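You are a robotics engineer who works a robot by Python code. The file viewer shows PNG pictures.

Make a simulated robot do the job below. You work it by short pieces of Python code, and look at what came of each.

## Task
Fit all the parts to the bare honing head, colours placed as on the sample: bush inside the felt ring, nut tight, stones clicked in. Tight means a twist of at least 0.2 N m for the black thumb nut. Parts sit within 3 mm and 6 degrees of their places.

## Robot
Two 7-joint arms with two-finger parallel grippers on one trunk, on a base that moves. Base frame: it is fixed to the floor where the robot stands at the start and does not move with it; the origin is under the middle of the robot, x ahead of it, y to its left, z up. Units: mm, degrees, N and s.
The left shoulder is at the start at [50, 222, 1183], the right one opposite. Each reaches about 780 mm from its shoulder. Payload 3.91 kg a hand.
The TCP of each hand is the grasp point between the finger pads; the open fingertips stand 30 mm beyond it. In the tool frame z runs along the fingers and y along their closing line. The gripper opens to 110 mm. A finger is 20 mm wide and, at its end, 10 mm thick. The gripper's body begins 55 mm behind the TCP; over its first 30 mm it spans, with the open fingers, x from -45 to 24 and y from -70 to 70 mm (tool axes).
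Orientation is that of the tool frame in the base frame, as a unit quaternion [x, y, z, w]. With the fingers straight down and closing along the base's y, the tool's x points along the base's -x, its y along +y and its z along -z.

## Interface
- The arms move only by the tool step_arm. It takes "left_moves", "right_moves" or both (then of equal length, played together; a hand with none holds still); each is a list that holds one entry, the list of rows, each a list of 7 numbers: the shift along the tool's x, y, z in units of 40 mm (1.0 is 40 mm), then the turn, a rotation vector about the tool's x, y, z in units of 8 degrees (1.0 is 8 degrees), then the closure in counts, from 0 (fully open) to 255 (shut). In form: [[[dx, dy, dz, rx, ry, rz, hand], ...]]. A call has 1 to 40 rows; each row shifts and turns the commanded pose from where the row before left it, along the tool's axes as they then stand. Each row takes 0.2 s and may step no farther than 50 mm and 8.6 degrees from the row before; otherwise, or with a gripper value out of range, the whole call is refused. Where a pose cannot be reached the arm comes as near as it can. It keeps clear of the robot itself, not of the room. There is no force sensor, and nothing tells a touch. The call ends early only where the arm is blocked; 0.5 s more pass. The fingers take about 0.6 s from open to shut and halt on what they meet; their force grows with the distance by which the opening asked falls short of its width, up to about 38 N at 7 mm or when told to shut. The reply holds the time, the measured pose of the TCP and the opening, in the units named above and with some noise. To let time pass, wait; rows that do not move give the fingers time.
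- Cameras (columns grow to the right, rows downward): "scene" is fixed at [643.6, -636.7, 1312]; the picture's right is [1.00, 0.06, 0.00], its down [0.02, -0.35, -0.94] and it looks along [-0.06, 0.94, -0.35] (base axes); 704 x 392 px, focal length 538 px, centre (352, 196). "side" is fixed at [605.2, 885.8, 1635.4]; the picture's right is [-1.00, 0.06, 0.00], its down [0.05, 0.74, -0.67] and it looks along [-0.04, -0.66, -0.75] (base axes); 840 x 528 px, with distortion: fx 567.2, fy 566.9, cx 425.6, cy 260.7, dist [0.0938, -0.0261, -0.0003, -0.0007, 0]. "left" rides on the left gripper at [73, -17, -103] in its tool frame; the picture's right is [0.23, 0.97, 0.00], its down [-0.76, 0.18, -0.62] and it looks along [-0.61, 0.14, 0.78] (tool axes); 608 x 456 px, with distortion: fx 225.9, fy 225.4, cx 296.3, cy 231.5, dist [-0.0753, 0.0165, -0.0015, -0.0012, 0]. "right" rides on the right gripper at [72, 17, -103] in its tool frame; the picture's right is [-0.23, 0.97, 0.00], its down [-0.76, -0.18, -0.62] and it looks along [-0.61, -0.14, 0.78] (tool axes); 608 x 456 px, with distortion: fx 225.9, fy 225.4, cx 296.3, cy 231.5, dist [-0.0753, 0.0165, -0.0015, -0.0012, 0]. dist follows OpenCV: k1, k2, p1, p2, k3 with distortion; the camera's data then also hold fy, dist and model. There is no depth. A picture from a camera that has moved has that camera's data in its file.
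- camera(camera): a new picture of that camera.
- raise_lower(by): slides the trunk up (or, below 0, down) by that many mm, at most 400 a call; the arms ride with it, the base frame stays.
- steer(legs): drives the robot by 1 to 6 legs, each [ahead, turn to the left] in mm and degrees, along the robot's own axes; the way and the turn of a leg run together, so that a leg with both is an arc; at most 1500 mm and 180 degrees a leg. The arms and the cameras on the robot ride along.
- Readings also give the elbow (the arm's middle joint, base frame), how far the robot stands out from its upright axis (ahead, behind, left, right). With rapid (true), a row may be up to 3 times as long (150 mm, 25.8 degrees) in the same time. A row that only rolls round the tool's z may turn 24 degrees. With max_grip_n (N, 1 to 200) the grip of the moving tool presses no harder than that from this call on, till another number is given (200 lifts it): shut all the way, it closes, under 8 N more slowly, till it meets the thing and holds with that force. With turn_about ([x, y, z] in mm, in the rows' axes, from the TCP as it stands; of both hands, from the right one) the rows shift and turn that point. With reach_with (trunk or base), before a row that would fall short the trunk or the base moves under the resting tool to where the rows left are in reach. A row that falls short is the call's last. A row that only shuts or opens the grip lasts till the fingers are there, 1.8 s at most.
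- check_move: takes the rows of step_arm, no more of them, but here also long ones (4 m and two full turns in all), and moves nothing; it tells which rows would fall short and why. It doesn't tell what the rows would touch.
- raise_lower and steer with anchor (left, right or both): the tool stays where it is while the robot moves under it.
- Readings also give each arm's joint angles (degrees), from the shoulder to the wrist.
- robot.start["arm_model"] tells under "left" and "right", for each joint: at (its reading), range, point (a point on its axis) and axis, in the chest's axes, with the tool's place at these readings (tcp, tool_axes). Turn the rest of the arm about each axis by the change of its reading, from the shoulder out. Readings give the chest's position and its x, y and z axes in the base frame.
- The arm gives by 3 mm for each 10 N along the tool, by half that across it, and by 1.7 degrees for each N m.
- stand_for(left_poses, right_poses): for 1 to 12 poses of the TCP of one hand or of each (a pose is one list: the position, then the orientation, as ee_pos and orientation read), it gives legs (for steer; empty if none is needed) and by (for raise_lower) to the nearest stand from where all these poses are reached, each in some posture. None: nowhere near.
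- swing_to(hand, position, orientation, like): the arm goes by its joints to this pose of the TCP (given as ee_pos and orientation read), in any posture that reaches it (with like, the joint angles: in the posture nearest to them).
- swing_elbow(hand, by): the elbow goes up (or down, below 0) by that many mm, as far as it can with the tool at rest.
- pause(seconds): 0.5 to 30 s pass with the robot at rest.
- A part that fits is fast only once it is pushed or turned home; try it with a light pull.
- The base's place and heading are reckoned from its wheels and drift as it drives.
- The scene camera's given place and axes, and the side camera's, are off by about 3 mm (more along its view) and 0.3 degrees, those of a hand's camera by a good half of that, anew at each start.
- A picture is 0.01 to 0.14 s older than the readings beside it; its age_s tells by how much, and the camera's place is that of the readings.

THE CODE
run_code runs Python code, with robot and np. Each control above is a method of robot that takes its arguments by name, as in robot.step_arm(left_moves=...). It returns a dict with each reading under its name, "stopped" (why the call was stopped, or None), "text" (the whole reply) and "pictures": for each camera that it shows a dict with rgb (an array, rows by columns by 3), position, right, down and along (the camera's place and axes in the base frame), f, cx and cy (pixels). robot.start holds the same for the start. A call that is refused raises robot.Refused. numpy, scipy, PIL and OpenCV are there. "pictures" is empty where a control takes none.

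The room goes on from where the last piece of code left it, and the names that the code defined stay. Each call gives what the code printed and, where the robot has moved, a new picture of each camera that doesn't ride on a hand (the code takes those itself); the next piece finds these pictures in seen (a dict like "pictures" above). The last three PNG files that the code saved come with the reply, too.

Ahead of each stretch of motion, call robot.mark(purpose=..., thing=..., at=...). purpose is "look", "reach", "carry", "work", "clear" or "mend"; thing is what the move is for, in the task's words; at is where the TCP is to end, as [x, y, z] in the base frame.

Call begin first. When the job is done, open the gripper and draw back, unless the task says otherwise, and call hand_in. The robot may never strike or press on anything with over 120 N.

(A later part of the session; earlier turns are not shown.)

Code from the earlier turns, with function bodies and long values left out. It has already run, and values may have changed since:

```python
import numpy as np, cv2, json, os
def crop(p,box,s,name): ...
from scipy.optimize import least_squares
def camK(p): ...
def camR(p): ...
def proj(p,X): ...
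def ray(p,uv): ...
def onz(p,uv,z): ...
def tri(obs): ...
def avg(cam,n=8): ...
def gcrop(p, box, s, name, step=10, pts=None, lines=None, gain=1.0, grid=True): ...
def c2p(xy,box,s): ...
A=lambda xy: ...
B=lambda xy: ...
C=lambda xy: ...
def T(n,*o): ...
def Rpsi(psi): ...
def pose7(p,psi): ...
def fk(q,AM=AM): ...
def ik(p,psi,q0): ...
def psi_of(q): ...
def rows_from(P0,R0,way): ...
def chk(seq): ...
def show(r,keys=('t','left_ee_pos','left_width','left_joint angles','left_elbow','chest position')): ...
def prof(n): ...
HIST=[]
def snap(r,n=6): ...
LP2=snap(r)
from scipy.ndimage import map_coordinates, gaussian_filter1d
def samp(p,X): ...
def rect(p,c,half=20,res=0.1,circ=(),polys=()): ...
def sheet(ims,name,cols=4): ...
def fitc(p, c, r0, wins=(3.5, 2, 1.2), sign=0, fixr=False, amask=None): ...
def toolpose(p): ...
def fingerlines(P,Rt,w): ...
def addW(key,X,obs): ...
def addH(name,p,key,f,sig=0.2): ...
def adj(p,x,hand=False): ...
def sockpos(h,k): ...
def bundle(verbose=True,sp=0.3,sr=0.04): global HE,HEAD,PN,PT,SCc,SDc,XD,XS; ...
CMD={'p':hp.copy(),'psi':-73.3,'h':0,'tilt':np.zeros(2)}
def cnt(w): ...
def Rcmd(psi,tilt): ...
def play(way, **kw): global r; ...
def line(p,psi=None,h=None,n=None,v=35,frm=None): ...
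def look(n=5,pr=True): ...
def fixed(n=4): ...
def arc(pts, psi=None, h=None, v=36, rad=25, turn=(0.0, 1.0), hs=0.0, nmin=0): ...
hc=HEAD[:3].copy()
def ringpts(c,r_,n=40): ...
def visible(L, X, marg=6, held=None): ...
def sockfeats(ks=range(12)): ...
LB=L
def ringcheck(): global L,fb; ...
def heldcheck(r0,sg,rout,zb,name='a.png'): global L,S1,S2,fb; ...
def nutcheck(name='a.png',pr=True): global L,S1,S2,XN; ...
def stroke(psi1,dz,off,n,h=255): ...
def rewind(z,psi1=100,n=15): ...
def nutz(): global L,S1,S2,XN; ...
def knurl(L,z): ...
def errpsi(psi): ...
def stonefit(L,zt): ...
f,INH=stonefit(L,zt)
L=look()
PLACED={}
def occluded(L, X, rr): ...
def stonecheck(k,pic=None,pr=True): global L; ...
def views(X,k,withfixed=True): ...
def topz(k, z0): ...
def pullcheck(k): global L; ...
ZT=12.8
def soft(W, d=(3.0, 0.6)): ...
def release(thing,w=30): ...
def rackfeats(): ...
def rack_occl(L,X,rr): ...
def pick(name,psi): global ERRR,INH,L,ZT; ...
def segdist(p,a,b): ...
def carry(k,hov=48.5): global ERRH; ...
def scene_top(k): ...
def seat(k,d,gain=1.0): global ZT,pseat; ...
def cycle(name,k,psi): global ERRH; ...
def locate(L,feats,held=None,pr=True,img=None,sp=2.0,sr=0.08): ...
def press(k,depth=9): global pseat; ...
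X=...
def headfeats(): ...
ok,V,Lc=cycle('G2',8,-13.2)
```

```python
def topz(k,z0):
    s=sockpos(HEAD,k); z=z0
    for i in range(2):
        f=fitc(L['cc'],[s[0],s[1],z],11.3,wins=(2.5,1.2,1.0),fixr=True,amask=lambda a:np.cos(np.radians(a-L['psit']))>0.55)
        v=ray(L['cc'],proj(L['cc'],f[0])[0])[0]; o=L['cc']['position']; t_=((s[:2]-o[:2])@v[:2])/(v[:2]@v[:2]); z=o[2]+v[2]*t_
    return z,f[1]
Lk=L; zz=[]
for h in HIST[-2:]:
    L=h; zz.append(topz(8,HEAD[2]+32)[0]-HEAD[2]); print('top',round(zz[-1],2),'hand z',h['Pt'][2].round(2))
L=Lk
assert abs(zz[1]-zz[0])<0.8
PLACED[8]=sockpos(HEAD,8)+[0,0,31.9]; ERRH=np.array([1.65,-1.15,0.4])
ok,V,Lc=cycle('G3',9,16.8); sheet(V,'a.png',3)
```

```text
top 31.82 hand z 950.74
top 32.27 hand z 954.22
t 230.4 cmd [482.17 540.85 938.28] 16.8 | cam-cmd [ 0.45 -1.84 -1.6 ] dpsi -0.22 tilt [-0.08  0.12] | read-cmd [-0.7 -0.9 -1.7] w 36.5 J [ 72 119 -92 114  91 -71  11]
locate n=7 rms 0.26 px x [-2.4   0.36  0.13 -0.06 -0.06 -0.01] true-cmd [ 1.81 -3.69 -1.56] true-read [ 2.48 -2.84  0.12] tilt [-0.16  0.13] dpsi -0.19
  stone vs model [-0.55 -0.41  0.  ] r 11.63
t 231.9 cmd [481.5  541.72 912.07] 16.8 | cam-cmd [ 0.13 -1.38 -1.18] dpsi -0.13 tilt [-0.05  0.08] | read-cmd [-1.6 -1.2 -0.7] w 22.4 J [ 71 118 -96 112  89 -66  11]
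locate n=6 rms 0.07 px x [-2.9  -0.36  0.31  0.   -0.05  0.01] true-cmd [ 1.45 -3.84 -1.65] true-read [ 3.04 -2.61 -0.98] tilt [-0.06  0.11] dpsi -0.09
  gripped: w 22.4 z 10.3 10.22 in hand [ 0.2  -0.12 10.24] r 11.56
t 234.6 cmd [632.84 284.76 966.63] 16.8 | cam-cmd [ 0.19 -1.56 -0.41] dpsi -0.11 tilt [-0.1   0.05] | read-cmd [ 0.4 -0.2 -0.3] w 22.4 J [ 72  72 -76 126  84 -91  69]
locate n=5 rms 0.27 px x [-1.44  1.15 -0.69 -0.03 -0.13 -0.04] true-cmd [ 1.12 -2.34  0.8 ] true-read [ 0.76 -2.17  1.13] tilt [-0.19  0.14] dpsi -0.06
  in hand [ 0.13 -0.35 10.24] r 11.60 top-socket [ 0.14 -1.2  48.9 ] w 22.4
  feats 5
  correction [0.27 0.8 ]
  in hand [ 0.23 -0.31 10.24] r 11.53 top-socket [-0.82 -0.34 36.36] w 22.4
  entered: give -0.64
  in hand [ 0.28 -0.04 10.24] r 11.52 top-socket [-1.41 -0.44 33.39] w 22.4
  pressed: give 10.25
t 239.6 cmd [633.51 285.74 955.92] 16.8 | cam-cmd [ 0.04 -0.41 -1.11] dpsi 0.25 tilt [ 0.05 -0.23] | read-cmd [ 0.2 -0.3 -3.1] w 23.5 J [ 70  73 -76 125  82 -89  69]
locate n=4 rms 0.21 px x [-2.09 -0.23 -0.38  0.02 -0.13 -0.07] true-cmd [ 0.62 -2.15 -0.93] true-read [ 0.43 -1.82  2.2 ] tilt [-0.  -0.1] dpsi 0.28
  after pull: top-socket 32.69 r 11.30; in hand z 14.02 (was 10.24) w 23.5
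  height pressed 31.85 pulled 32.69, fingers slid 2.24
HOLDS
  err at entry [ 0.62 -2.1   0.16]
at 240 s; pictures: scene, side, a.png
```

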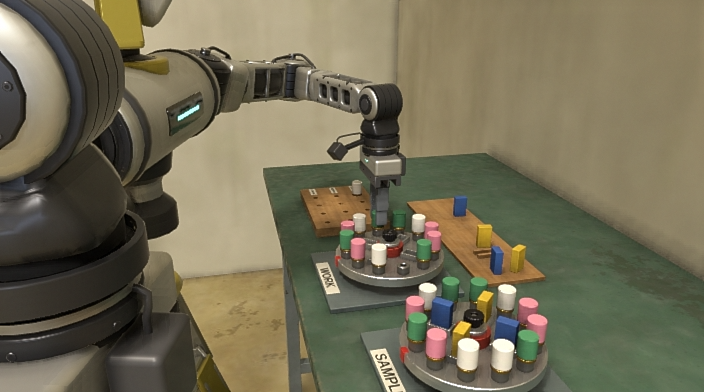

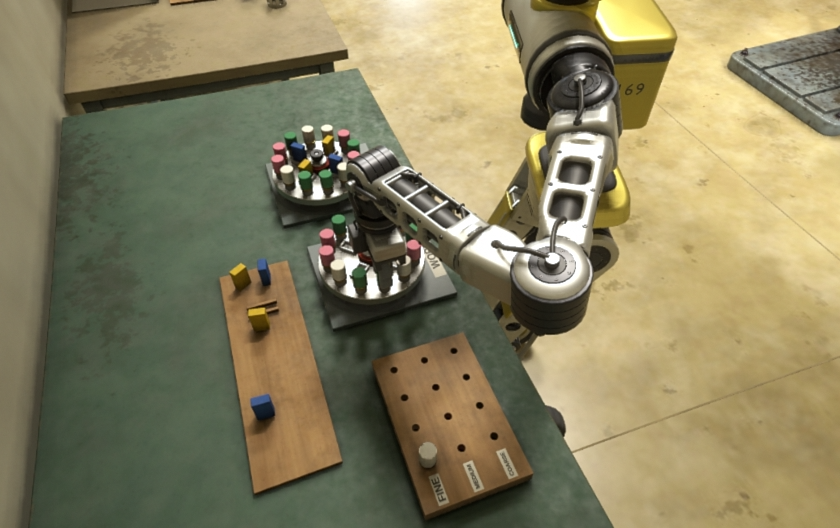

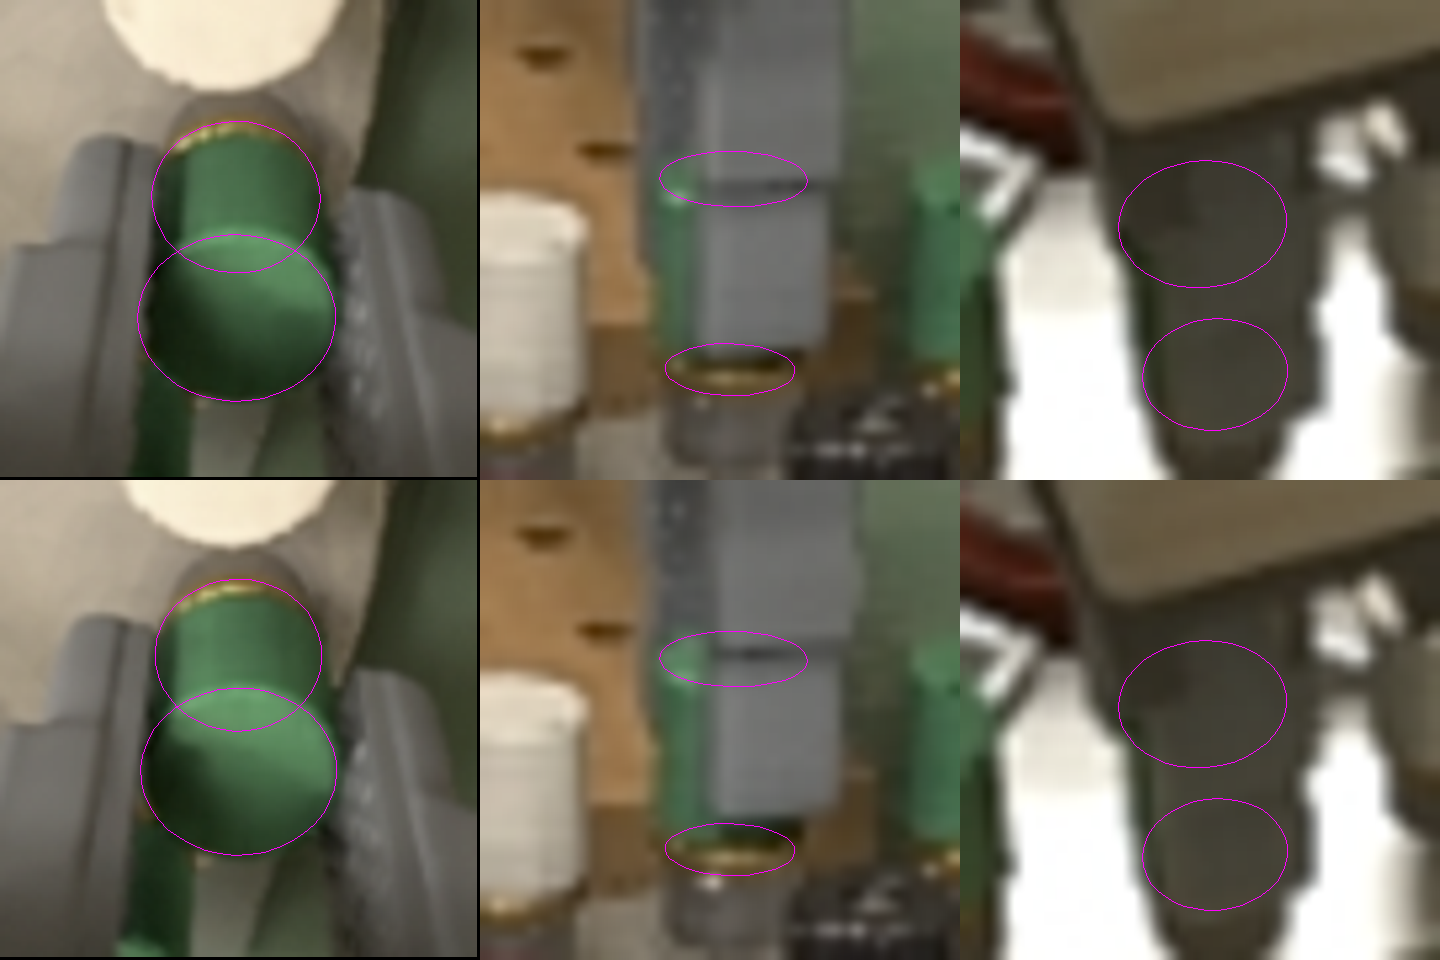

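```python
ERRH=np.array([1.7,-1.5,0.4])
ok,V,Lc=cycle('W3',3,16.8); sheet(V,'a.png',3)
gcrop(L,(100,0,608,300),2.8,'b.png',step=50)
```

```text
t 243.3 cmd [577.29 570.24 939.05] 16.8 | cam-cmd [-0.44 -0.87 -1.77] dpsi 0.14 tilt [ 0.12 -0.07] | read-cmd [-0.6  0.5 -1.5] w 35.7 J [ 69 101 -84  95  93 -75  10]
locate n=8 rms 0.35 px x [-2.73 -0.6  -0.32 -0.04 -0.14 -0.01] true-cmd [ 0.13 -3.34 -1.94] true-read [ 0.72 -3.8  -0.49] tilt [0.02 0.  ] dpsi 0.22
  stone vs model [-0.97 -0.51  0.  ] r 11.72
t 244.8 cmd [577.97 569.91 912.47] 16.8 | cam-cmd [-1.72 -0.95 -0.75] dpsi 0.12 tilt [-0.06 -0.01] | read-cmd [-1.5 -0.9 -1.9] w 22.3 J [ 67 100 -87  94  93 -70  10]
locate n=7 rms 0.08 px x [-2.83 -0.56  1.16 -0.02 -0.06  0.08] true-cmd [-0.17 -3.16 -2.04] true-read [ 1.3  -2.26 -0.17] tilt [-0.08 -0.03] dpsi 0.22
  gripped: w 22.3 z 10.3 10.2 in hand [-0.02 -0.49 10.23] r 11.75
t 248.8 cmd [676.22 140.51 966.62] 16.8 | cam-cmd [ 0.25 -1.19 -0.87] dpsi 0.09 tilt [ 0.05 -0.02] | read-cmd [-0.2 -0.9 -1.3] w 22.3 J [ 75  42 -78 115  80 -96  88]
locate n=7 rms 0.08 px x [-0.75  0.51 -0.55 -0.   -0.02  0.1 ] true-cmd [ 0.66 -1.79 -0.12] true-read [ 0.87 -0.88  1.19] tilt [ 0.07 -0.06] dpsi 0.18
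  in hand [ 0.12 -0.25 10.23] r 11.64 top-socket [-0.66  0.07 47.98] w 22.3
  feats 7
  correction [ 0.81 -0.01]
  in hand [ 0.1  -0.3  10.23] r 11.63 top-socket [-0.81 -0.13 36.82] w 22.3
  entered: give 0.29
  in hand [ 0.13 -0.32 10.23] r 11.64 top-socket [-1.1  -0.6  33.83] w 22.3
  pressed: give 10.70
t 253.8 cmd [677.43 140.56 956.35] 16.8 | cam-cmd [-0.43 -2.32 -1.02] dpsi -0.07 tilt [ 0.12 -0.01] | read-cmd [-0.8 -1.2 -2.3] w 23.4 J [ 73  41 -78 114  79 -95  88]
locate n=6 rms 0.07 px x [-0.24  1.33  0.56  0.    0.01  0.08] true-cmd [ 0.91 -1.85 -0.62] true-read [ 1.74 -0.7   1.73] tilt [ 0.15 -0.06] dpsi -0.02
  after pull: top-socket 32.92 r 11.30; in hand z 14.52 (was 10.23) w 23.4
  height pressed 33.02 pulled 32.92, fingers slid 3.47
DOUBT
  err at entry [ 0.27 -1.73  0.16]
at 254 s; pictures: scene, side, a.png, b.png
```

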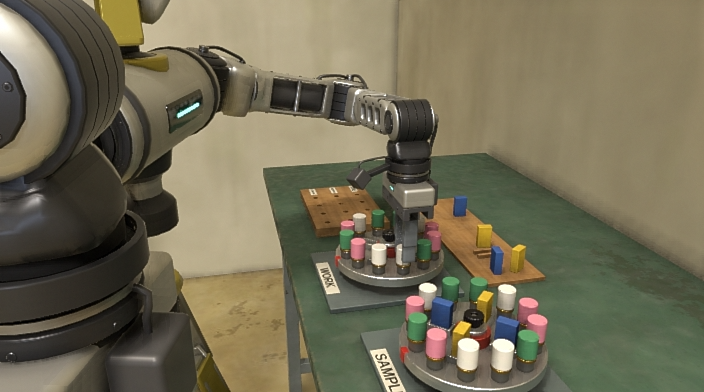

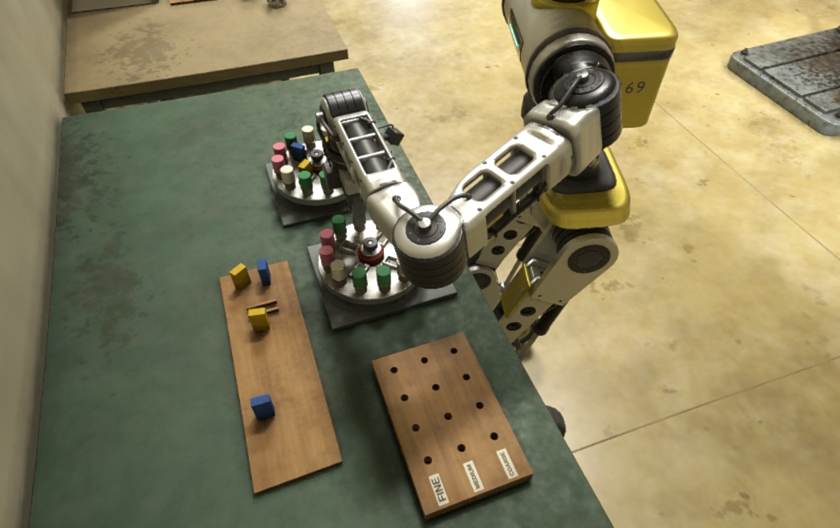

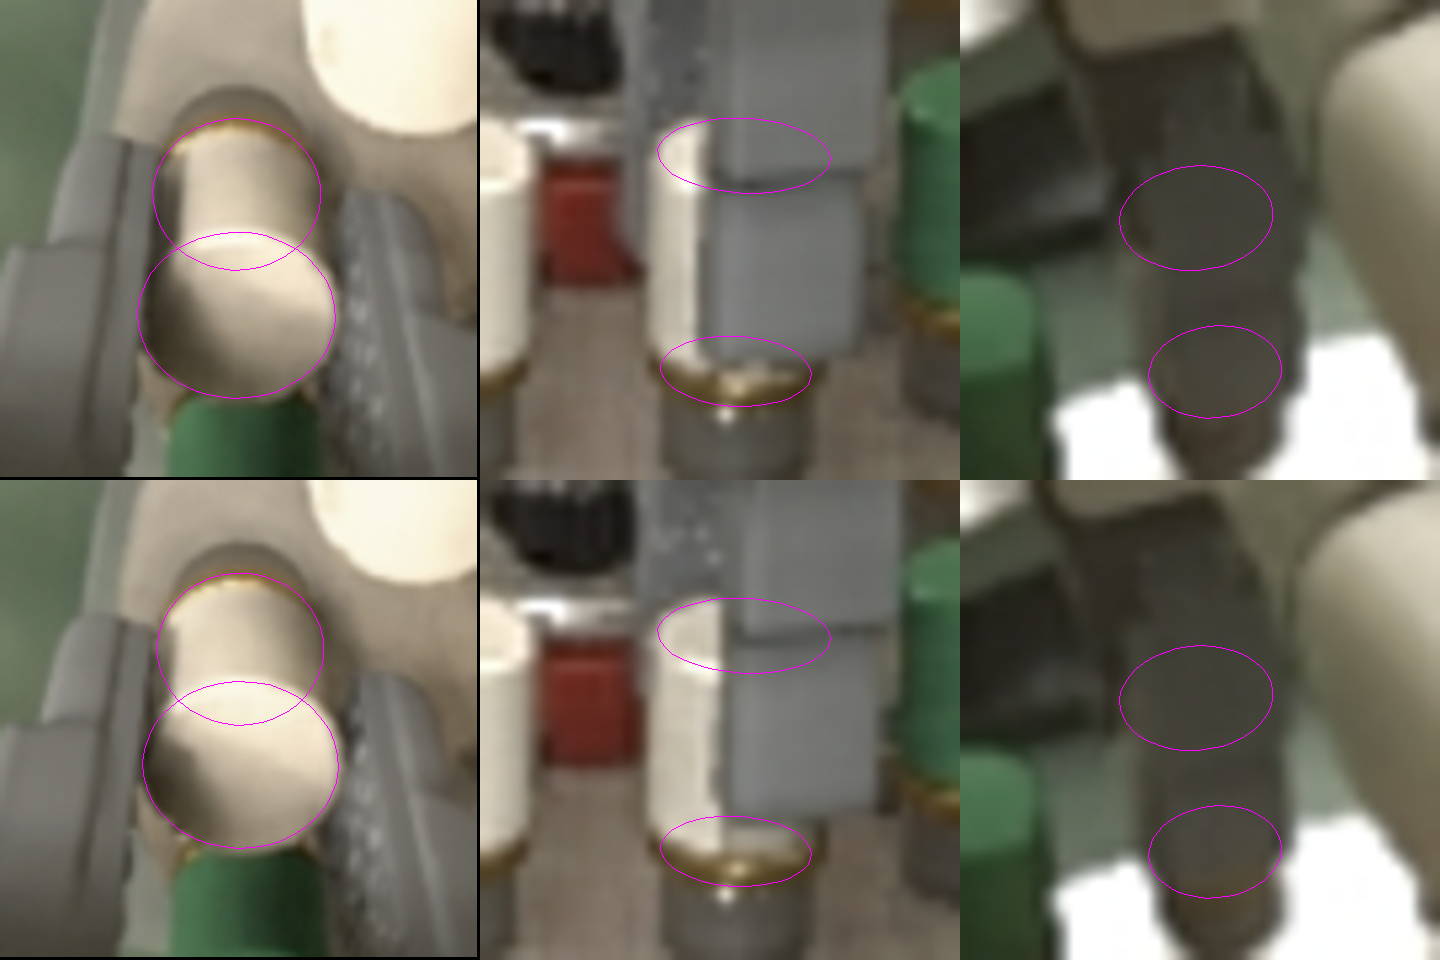

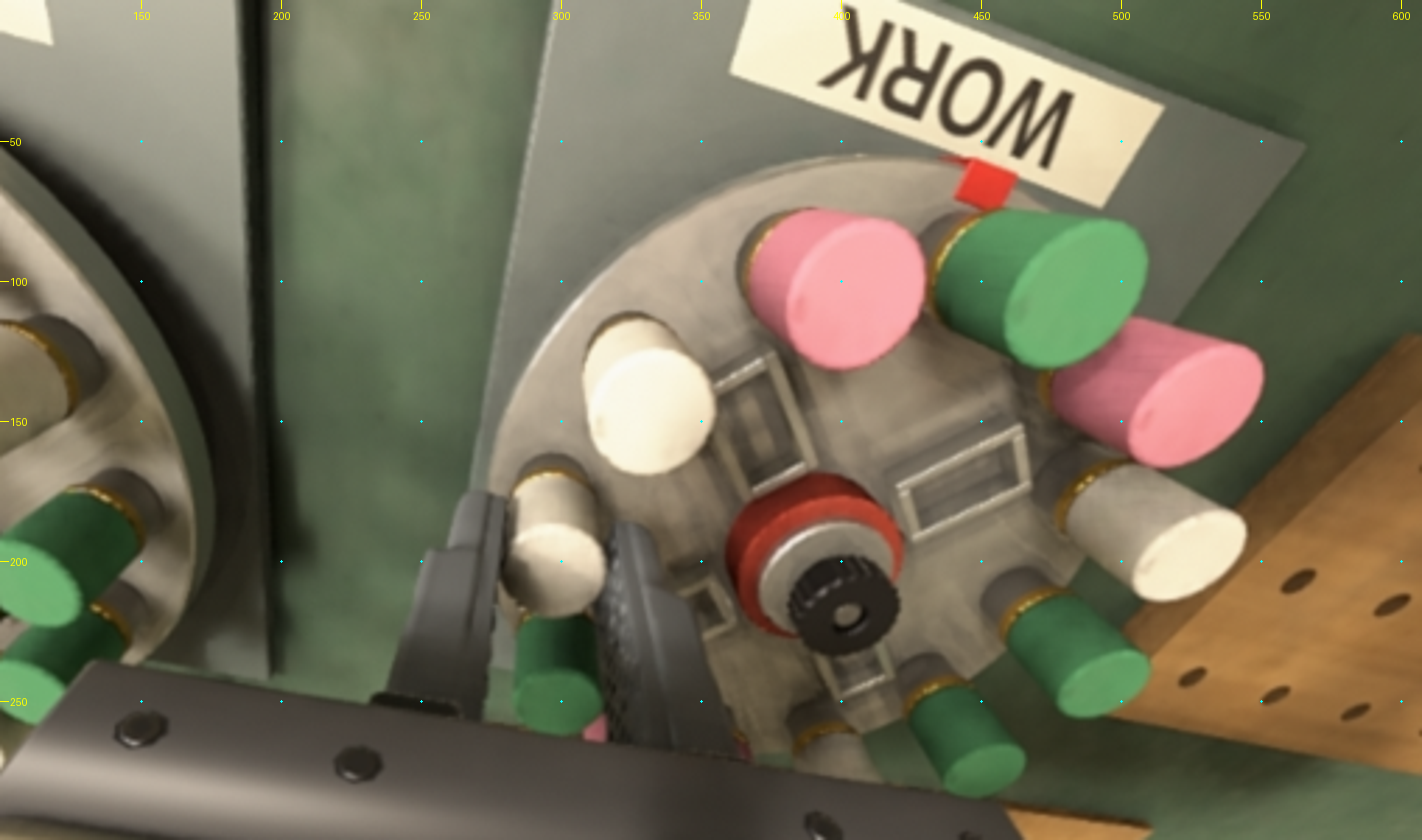

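```python
PLACED[3]=sockpos(HEAD,3)+[0,0,31.9]
def box(c,ang,a,b,z=None):
    u=np.array([np.cos(np.radians(ang)),np.sin(np.radians(ang))]); v=np.array([-u[1],u[0]])
    P=np.array([c[:2]+u*sa_*a/2+v*sb_*b/2 for sa_,sb_ in ((1,1),(-1,1),(-1,-1),(1,-1),(1,1))])
    return P if z is None else np.c_[P,np.full(5,z)]
PANG={'Y1':61.8,'B1':151.8,'Y2':-118.2,'B2':-28.2}
def pocket(a,R_=43): return hc[:2]+R_*np.array([np.cos(np.radians(a)),np.sin(np.radians(a))])
# pocket rim corners from the start pictures
print(tri([(SCc,c2p((482,303),(325,215),10)),(SDc,c2p((787,449),(310,210),10))]))
cands=[h for h in HIST if 'cc' in h and abs(h['cmd']['psi']+133.2)<0.1 and h['cmd']['p'][0]>700][:1]+[LB]
ims=[]
for h in cands:
    for a in (61.8,151.8,-28.2):
        c=np.r_[pocket(a),902.3]
        ims.append(rect(h['cc'],c,24,0.1,polys=[box(c,a,27.6,14.2)[:4],box(c,a,32.6,19.2)[:4]]))
sheet(ims,'a.png',3)
S1,S2=fixed(); ims=[]
BANG={'B1':11.5,'Y1':5.5,'B2':98.2,'Y2':49.2}
for n_ in BANG: ims.append(rect(adj(LP2,HE) if n_=='B1' else (LB['cc'] if n_ in('B2','Y2') else [h for h in HIST if h['cmd']['psi']==75][0]['c']) ,PT[n_],22,0.1,polys=[box(PT[n_],BANG[n_],26,13)[:4]])) if n_!='Y1' else None
for n_ in BANG: ims.append(rect(S2,PT[n_],22,0.1,polys=[box(PT[n_],BANG[n_],26,13)[:4]]))
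sheet(ims,'b.png',4)
```

```text
(array([626.33113539, 216.4176026 , 904.08323186]), [array([-0.45, -0.  ]), array([-0.45,  0.03])])
at 254 s; pictures: a.png, b.png
```

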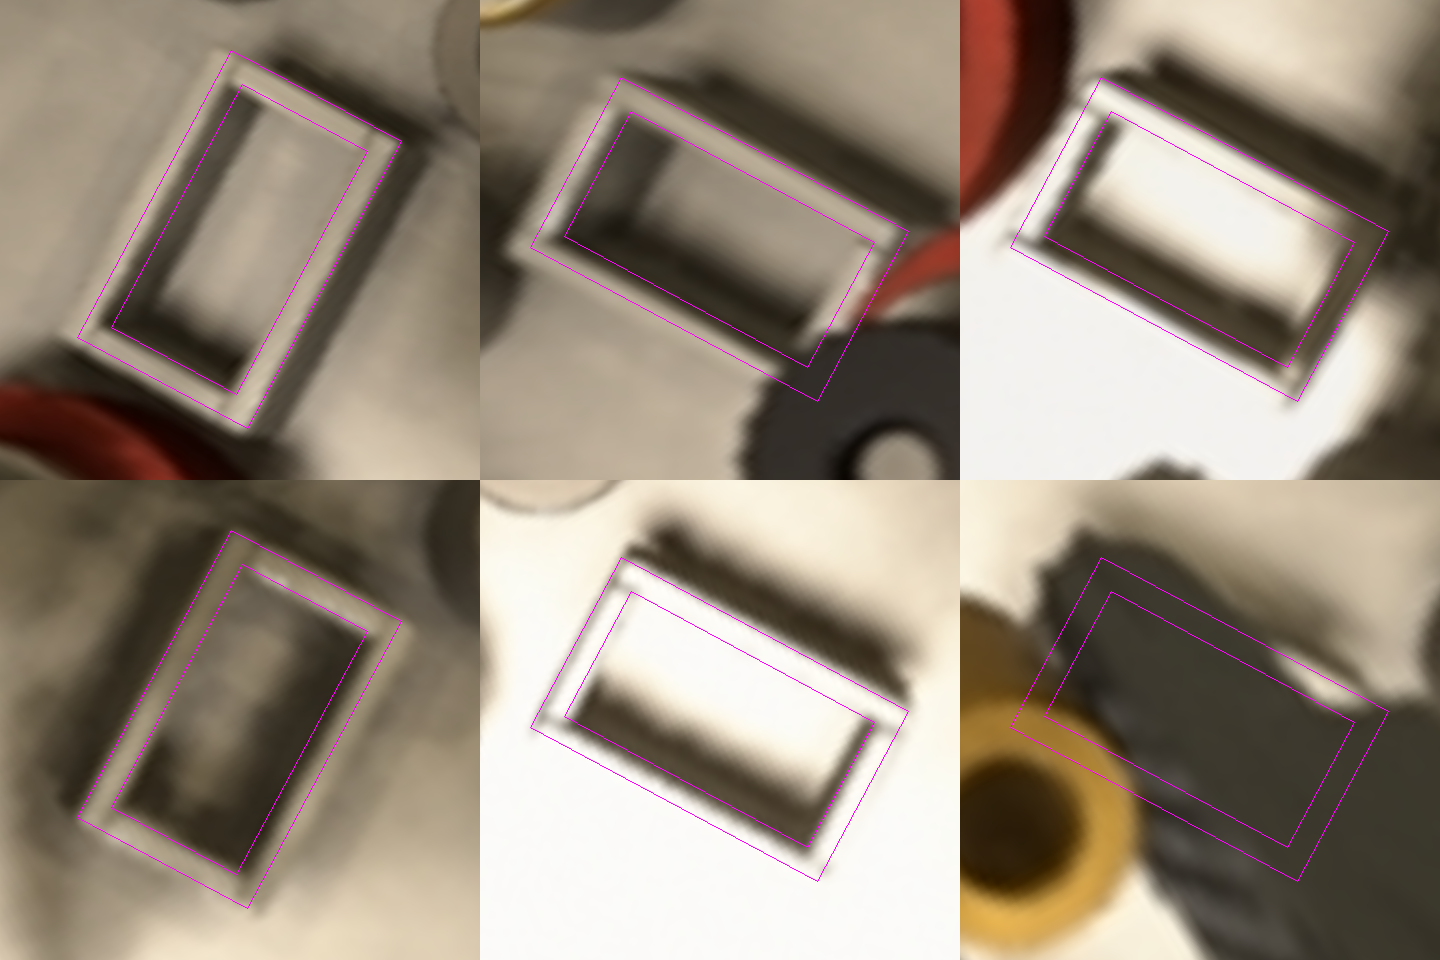

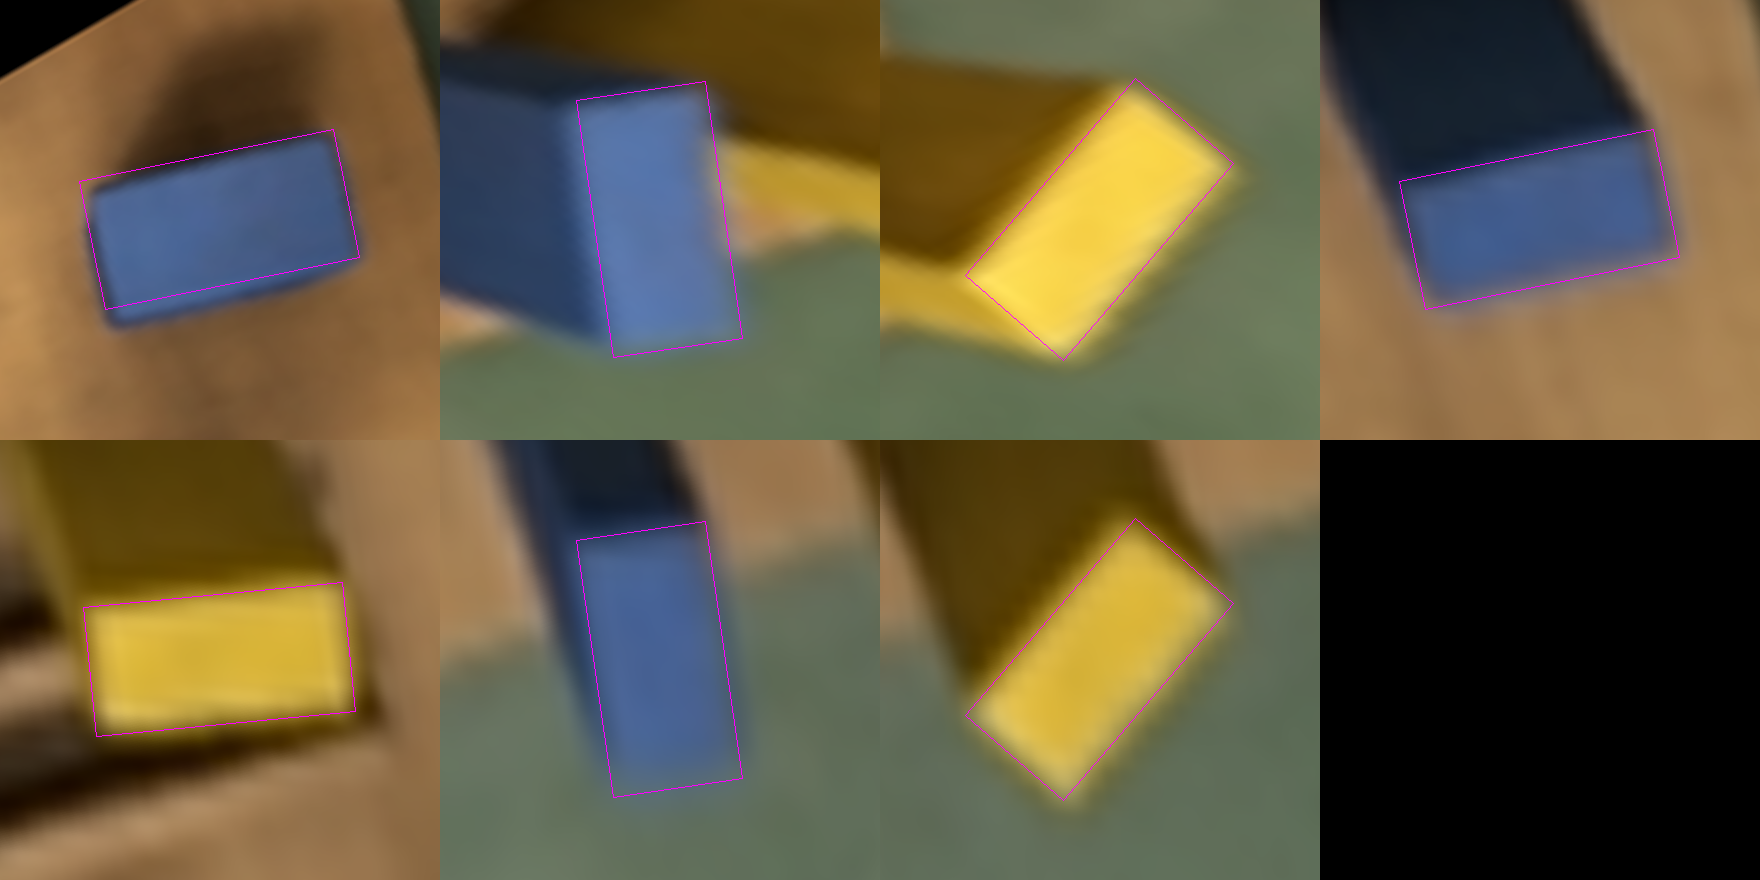

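```python
def fitrect(p,c,ang,a=26.,b=13.,wins=(2.5,1.2,0.9),sign=0,sides=(0,1,2,3),wsize=2.0):
    x=np.array([c[0],c[1],ang,a,b],float)
    for w in wins:
        s=np.arange(-w,w+.01,0.1); E=[]
        for sd in sides:
            th=np.radians(x[2]+90*sd); n=np.array([np.cos(th),np.sin(th)]); t=np.array([-n[1],n[0]])
            hn,ht=(x[3]/2,x[4]/2) if sd%2==0 else (x[4]/2,x[3]/2)
            ts=np.linspace(-(ht-2),ht-2,7 if sd%2==0 else 13)
            XY=x[:2]+(hn+s)[None,:,None]*n+ts[:,None,None]*t
            I=samp(p,np.concatenate([XY,np.full(XY.shape[:2]+(1,),c[2])],-1)); G=gaussian_filter1d(I,2,axis=1,order=1,mode='nearest')
            g=np.linalg.norm(G,axis=2) if sign==0 else sign*G.sum(2)/1.7; kk=g.argmax(1)
            for i in range(len(ts)):
                if 1<kk[i]<len(s)-2 and g[i,kk[i]]>0.3: E.append((sd,XY[i,kk[i]]))
        if len(E)<6: return None
        sdv=np.array([e[0] for e in E]); Q=np.array([e[1] for e in E])
        def f(y):
            th=np.radians(y[2]+90*sdv); return np.r_[((Q-y[:2])*np.c_[np.cos(th),np.sin(th)]).sum(1)-np.where(sdv%2==0,y[3],y[4])/2,wsize*0.1*(y[3]-a),wsize*0.1*(y[4]-b),0.01*(y[2]-ang),0.01*(y[:2]-c[:2])]
        sol=least_squares(f,x,loss='soft_l1',f_scale=0.2); x=sol.x
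    return np.r_[x[:2],c[2]],x[2],x[3],x[4],float(np.median(np.abs(sol.fun))),np.bincount(sdv,minlength=4)
BN={'Y':'yellow block','B':'blue block'}
ERRT=np.array([1.2,-1.2,0.0])
def reach_block(name,psi,last):
    global L
    release(last,w=30 if 'stone' in last else 20)
    robot.mark(purpose='reach',thing=BN[name[0]],at=[*PT[name][:2],911])
    tg_=PT[name]+[0,0,38]-ERRT-errpsi(psi)
    play(soft(arc([[*CMD['p'][:2],992],[tg_[0],tg_[1],984],tg_],psi=psi,h=cnt(26),rad=14,turn=(0.2,0.85),hs=0.25)))
    L=look(n=4)
    f=fitrect(L['c'],PT[name],psi,wins=(4,2,1.2,0.9)); print('block',(f[0]-PT[name]).round(2),np.round(f[1:5],2),f[5],'from tool',(f[0]-L['P']).round(2))
    return f
def blocklines(X,ang,h=44):
    T_=box(X,ang,26,13,X[2]); B_=box(X,ang,26,13,X[2]-h)
    return [T_,B_]+[np.array([T_[i],B_[i]]) for i in range(4)]
def bviews(X,ang,cam,extra=(),dz=22):
    S1,S2=fixed(3); ln=blocklines(X,ang)+list(extra); u=proj(S1,X-[0,0,dz])[0].astype(int); v=proj(S2,X-[0,0,dz])[0].astype(int)
    A_=[(L,(252,150,342,240),5.3,cam),(S1,(u[0]-22,u[1]-22,u[0]+22,u[1]+22),10.9,S1),(S2,(v[0]-22,v[1]-22,v[0]+22,v[1]+22),10.9,S2)]
    return [gcrop(p,b_,s_,None,gain=1.3,lines=[proj(c_,l) for l in ln],grid=False) for p,b_,s_,c_ in A_]+[gcrop(p,b_,s_,None,gain=1.3,grid=False) for p,b_,s_,c_ in A_]
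name='Y1'; f=reach_block(name,5.5,'white stone')
sheet(bviews(f[0],f[1],L['c'],fingerlines(L['P'],L['Rt'],L['w']),dz=5),'a.png',3)
```

```text
t 256.9 cmd [836.12 324.49 938.47] 5.5 | cam-cmd [ 0.39 -1.17 -0.74] dpsi 0.06 tilt [0.18 0.04] | read-cmd [-0.1 -0.5 -0.1] w 25.9 J [ 76  43 -77  67  79 -89  28]
block [-0.24 -0.09  0.  ] [ 5.41 25.17 13.43  0.11] [ 7 13  7 13] from tool [-2.000e-02 -1.800e-01 -3.726e+01]
at 257 s; pictures: scene, side, a.png
```

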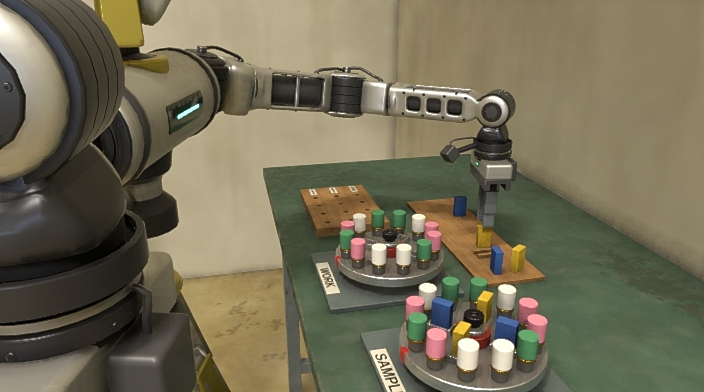

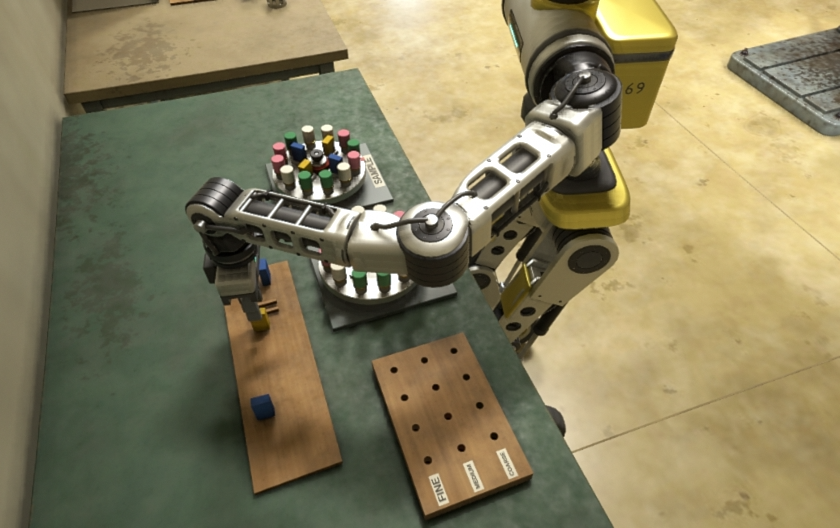

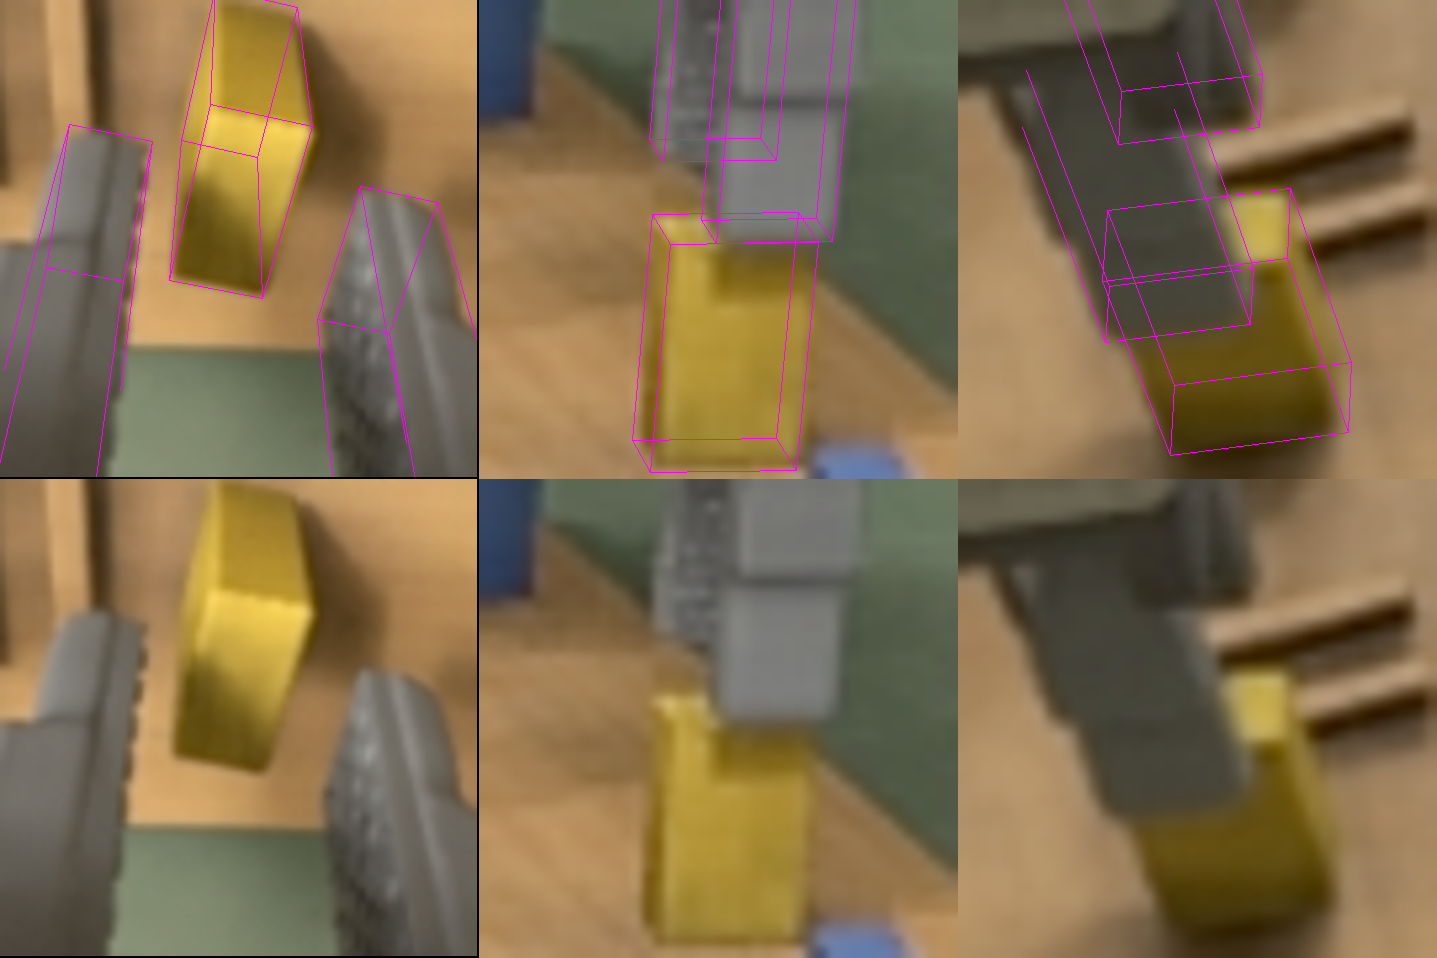

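```python
def blockfit(L,cam,P,Rt,psi):
    X=P+Rt@[INH[0],0,ZT]
    f=fitrect(cam,X,psi,a=25.3,b=13,wins=(2.5,1.2,0.9))
    return f,Rt.T@(f[0]-P)
def grab_block(name,f):
    global L,ZT,INH
    dd=f[0]+[0,0,10.3]-L['P']; psi=CMD['psi']+(f[1]-L['psi'])
    assert np.linalg.norm(dd[:2])<4 and abs(psi-CMD['psi'])<5
    tgt=CMD['p']+dd; ZT=10.3; INH=np.array([0,0,ZT])
    play(line(tgt,psi=psi,n=3,h=cnt(22))+[(tgt,psi,255)],max_grip_n=200)
    L=look(n=4); g,INH=blockfit(L,L['c'],L['P'],L['Rt'],L['psi']); print('  gripped w',L['w'],'in hand',INH.round(2),np.round(g[1:5],2),g[5])
    assert 11<L['w']<14
def blockcheck(a,pr=True):
    global L
    L=look(n=4,pr=pr); F=[f_ for f_ in headfeats() if not occl_b(L,f_[1],f_[2])]
    locate(L,F,held=(14,ZT,ZT+44),pr=pr)
    g,ih=blockfit(L,L['cc'],L['Pt'],L['Rtt'],L['psit']); c=np.r_[pocket(a),938.2]
    d=g[0]-c; L['d']=d; L['ih']=ih; L['top']=g[0]; L['ang']=g[1]
    print('  in hand',ih.round(2),'size',np.round(g[2:4],2),'top-seat',d.round(2),'in tool axes',(L['Rtt'].T@d).round(2),'yaw off %.2f'%((g[1]-a+90)%180-90),'w',L['w'],'feats',len(L['obs']))
    return d
def occl_b(L,X,rr): return False
def carry_block(name,a,psi):
    robot.mark(purpose='carry',thing=BN[name[0]],at=[*pocket(a),948.5])
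    tg_=np.r_[pocket(a),938.2+14+ZT]-Rpsi(psi).apply(INH*[1,1,0])-ERRH-errpsi(psi)
    play(soft(arc([[*CMD['p'][:2],1008],[tg_[0],tg_[1],1016],tg_],psi=psi,rad=13,turn=(0.15,0.75))))
    return blockcheck(a)
def pviews(a,X=None,ang=None):
    c=np.r_[pocket(a),903.3]
    return bviews(L['top'] if X is None else X,L['ang'] if ang is None else ang,L['cc'],[box(c,a,27.6,14.4,903.3)])
grab_block('Y1',f)
ERRH=np.array([1.3,-1.4,0.3])
a=61.8; d=carry_block('Y1',a,61.8)
sheet(pviews(a),'a.png',3); gcrop(L,(50,0,558,300),2.8,'b.png',step=50,pts=[o[2] for o in L['obs']])
```

```text
t 258.3 cmd [836.1  324.31 911.51] 5.4 | cam-cmd [-1.08 -0.98 -0.71] dpsi 0.17 tilt [0.06 0.07] | read-cmd [ 0.5 -0.3 -1.1] w 12.7 J [ 74  43 -77  65  78 -86  27]
  gripped w 12.7 in hand [-0.68  0.88 10.3 ] [11.37 25.62 12.17  0.27] [ 7 12  7 12]
t 261.8 cmd [675.38 249.63 962.2 ] 61.8 | cam-cmd [-1.18 -1.57 -0.96] dpsi 0.11 tilt [ 0.22 -0.1 ] | read-cmd [ 0.3 -0.  -1. ] w 12.7 J [ 71  61 -74 117  82 -93 117]
locate n=7 rms 0.20 px x [-2.42  0.13 -0.56  0.02  0.03 -0.05] true-cmd [ 1.15 -2.41 -0.4 ] true-read [ 0.83 -2.38  0.6 ] tilt [ 0.21 -0.08] dpsi 0.06
  in hand [-1.56  0.53 10.3 ] size [24.1  11.86] top-seat [ 0.89  0.11 13.3 ] in tool axes [ -0.53  -0.79 -13.29] yaw off 2.32 w 12.7 feats 7
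at 262 s; pictures: scene, side, a.png, b.png
```

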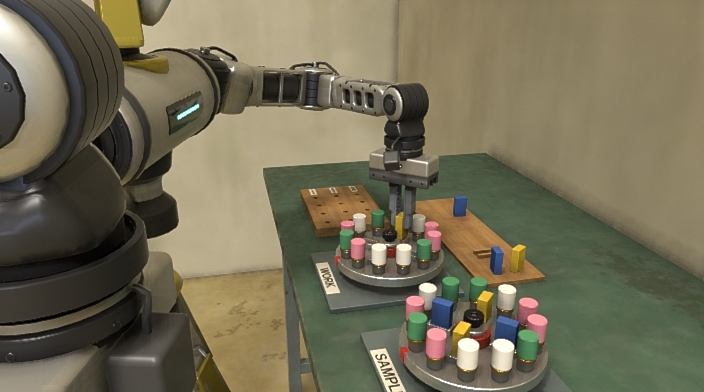

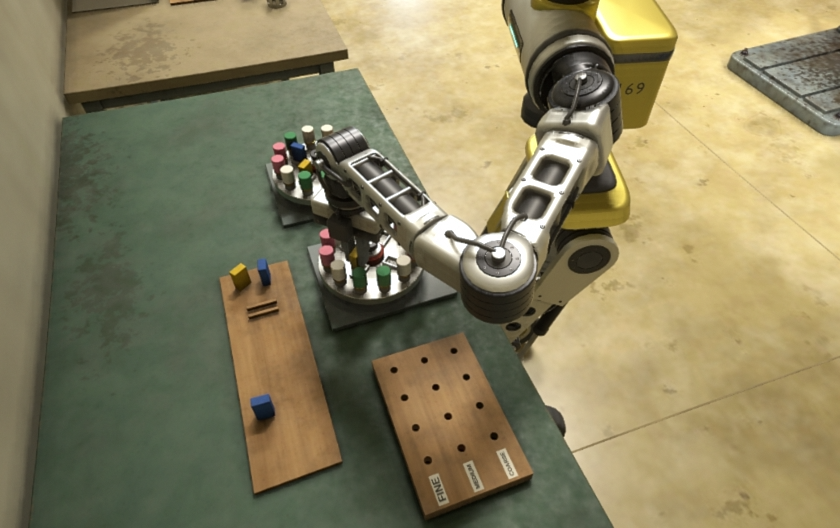

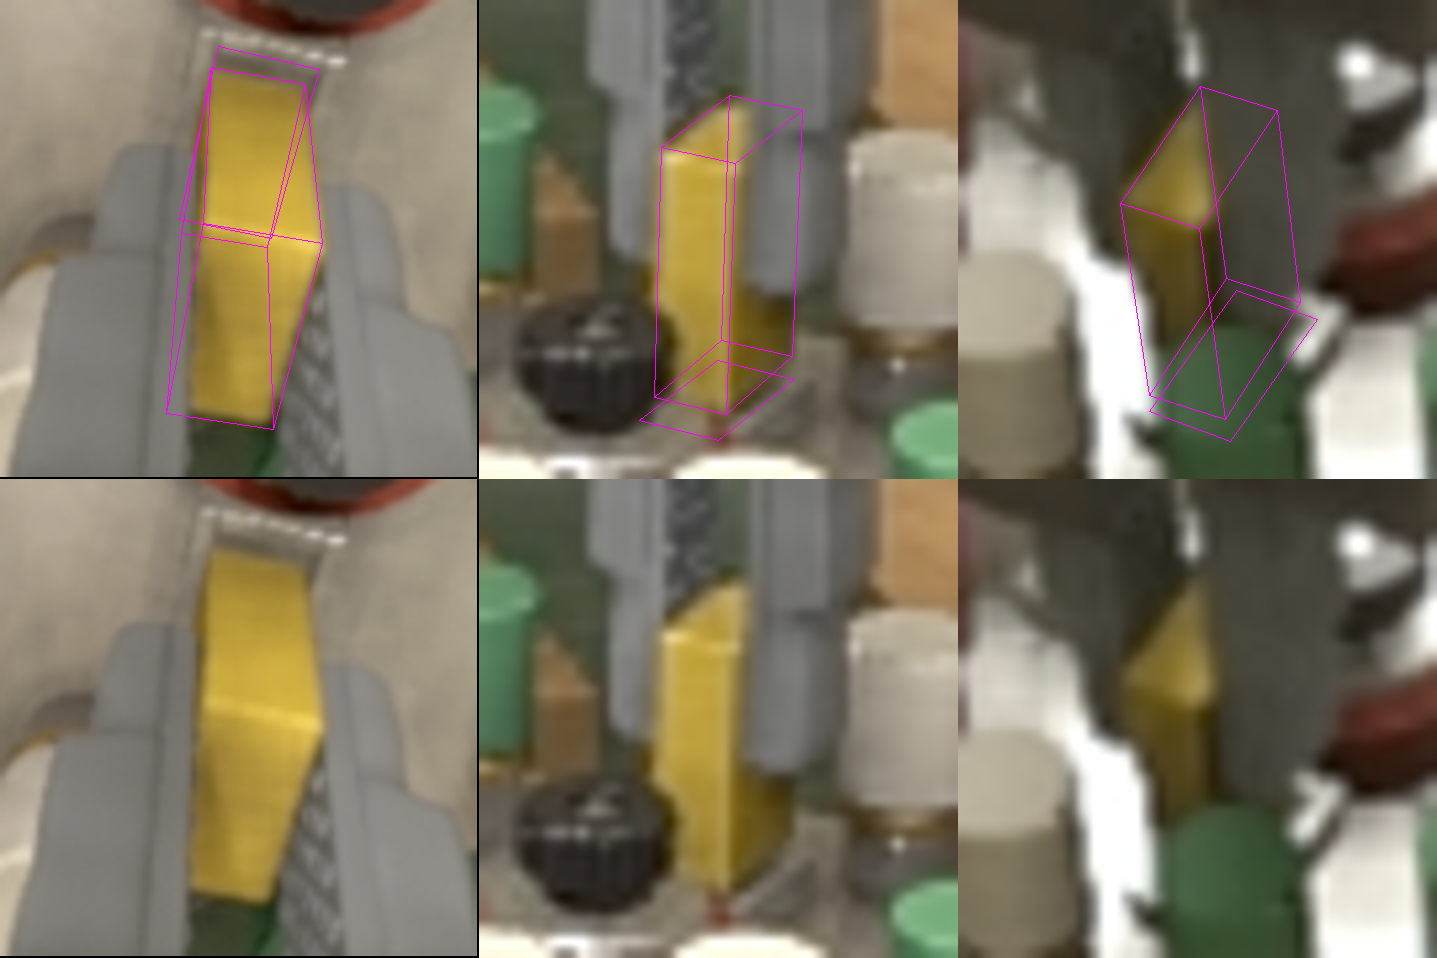

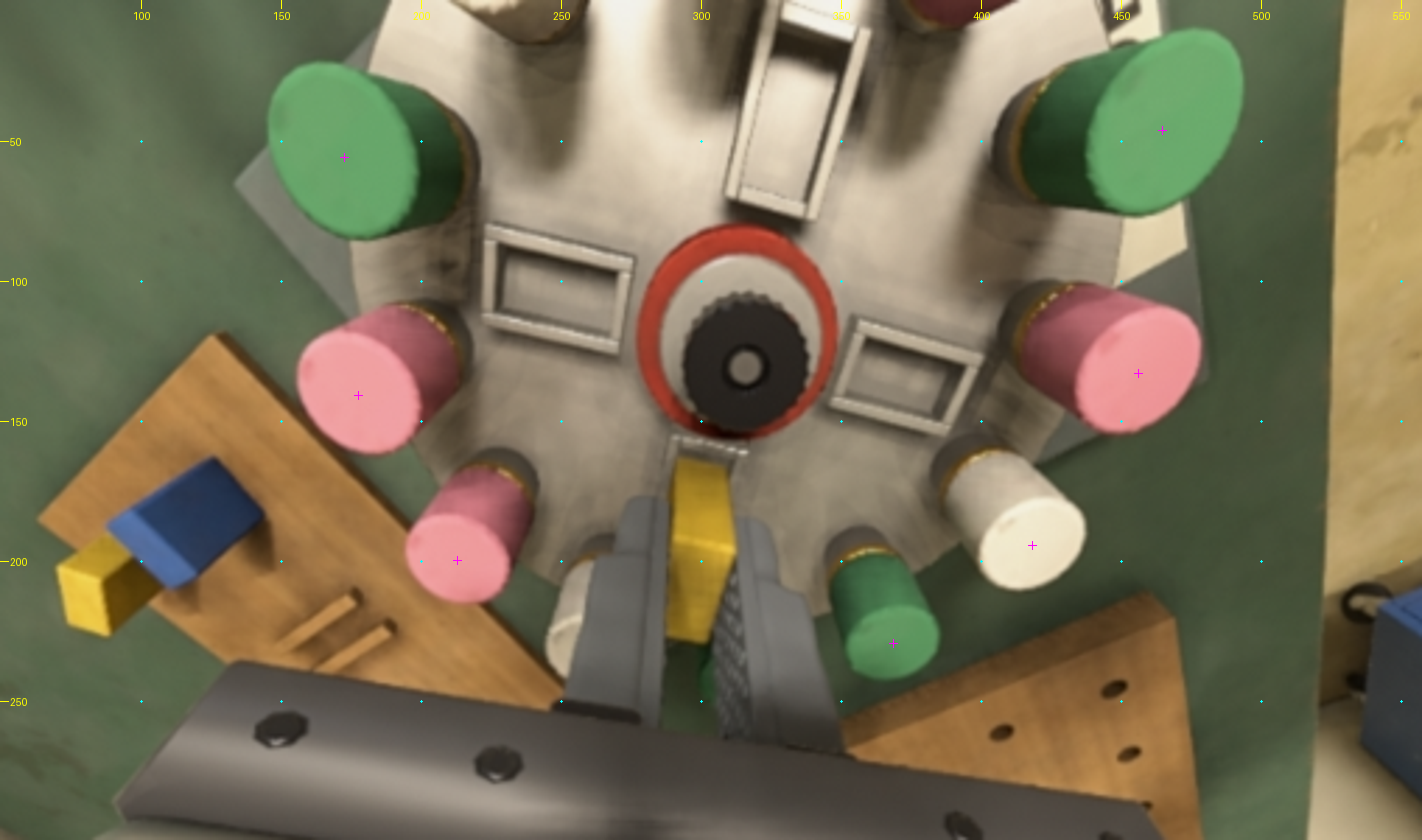

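```python
ims=[]
for a_ in (151.8,-28.2,-118.2,61.8):
    c=np.r_[pocket(a_),903.3]
    ims.append(rect(L['cc'],c,22,0.1,polys=[box(c,a_,27.6,14.4)[:4],box(c,a_,32.6,19.4)[:4]]))
def xedges(L,cam,P,Rt,zt):
    # profiles along the tool's x on the block's top plane and bottom plane
    out=[]
    for z_,rng_ in ((zt,(-17,-9)),(zt,(8,16)),(zt+43.5,(8,16))):
        s=np.arange(rng_[0],rng_[1],0.1); ys=np.linspace(-1,4,6)
        X=np.stack(np.broadcast_arrays(s[None],ys[:,None],z_+0*s[None]),-1)@Rt.T+P
        I=samp(cam,X).mean(0); out.append((s,I))
    return out
import matplotlib; matplotlib.use('Agg'); import matplotlib.pyplot as plt
fig,ax=plt.subplots(1,3,figsize=(13,3.5))
for a_,(s,I) in zip(ax,xedges(L,L['cc'],L['Pt'],L['Rtt'],ZT)):
    for j,c_ in enumerate('rgb'): a_.plot(s,I[:,j],c_)
    a_.grid()
fig.savefig('c.png')
sheet(ims,'a.png',4)
X=L['Pt']+L['Rtt']@[-1.3,0.05,ZT]
gcrop(L,(280,148,325,185),24,'b.png',gain=1.0,lines=[proj(L['cc'],l) for l in [box(X,L['psit'],25.5,13,X[2]-44),box(np.r_[pocket(a),903.3],a,27.6,14.4,903.3),box(np.r_[pocket(a),903.3],a,32.6,19.4,903.3)]])
```

```text
Traceback (most recent call last):
  File "code74", line 14, in <module>
    import matplotlib; matplotlib.use('Agg'); import matplotlib.pyplot as plt
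    ^^^^^^^^^^^^^^^^^
ModuleNotFoundError: No module named 'matplotlib'
at 262 s; pictures: none, as the robot has not moved
```

```python
def pedges():
    for nm,(s,I) in zip(('top far','top near','bottom near'),xedges(L,L['cc'],L['Pt'],L['Rtt'],ZT)):
        g=np.linalg.norm(gaussian_filter1d(I,1.5,axis=0,order=1),axis=1)
        pk=[i for i in range(2,len(s)-2) if g[i]>=g[i-1] and g[i]>g[i+1] and g[i]>0.3*g.max()]
        print(nm,[(round(s[i],2),round(g[i],1)) for i in pk],'brightest %.2f'%s[I.sum(1).argmax()])
pedges()
sheet(ims,'a.png',4)
X=L['Pt']+L['Rtt']@[-1.3,0.05,ZT]
gcrop(L,(280,148,325,185),24,'b.png',gain=1.0,lines=[proj(L['cc'],l) for l in [box(X,L['psit'],25.5,13,X[2]-44),box(np.r_[pocket(a),903.3],a,27.6,14.4,903.3),box(np.r_[pocket(a),903.3],a,32.6,19.4,903.3)]])
```

```text
top far [(np.float64(-13.6), np.float32(7.4))] brightest -9.10
top near [(np.float64(10.4), np.float32(3.5)), (np.float64(12.2), np.float32(3.4))] brightest 11.40
bottom near [(np.float64(11.3), np.float32(3.5)), (np.float64(13.7), np.float32(2.5)), (np.float64(15.6), np.float32(7.1))] brightest 15.90
at 262 s; pictures: a.png, b.png
```

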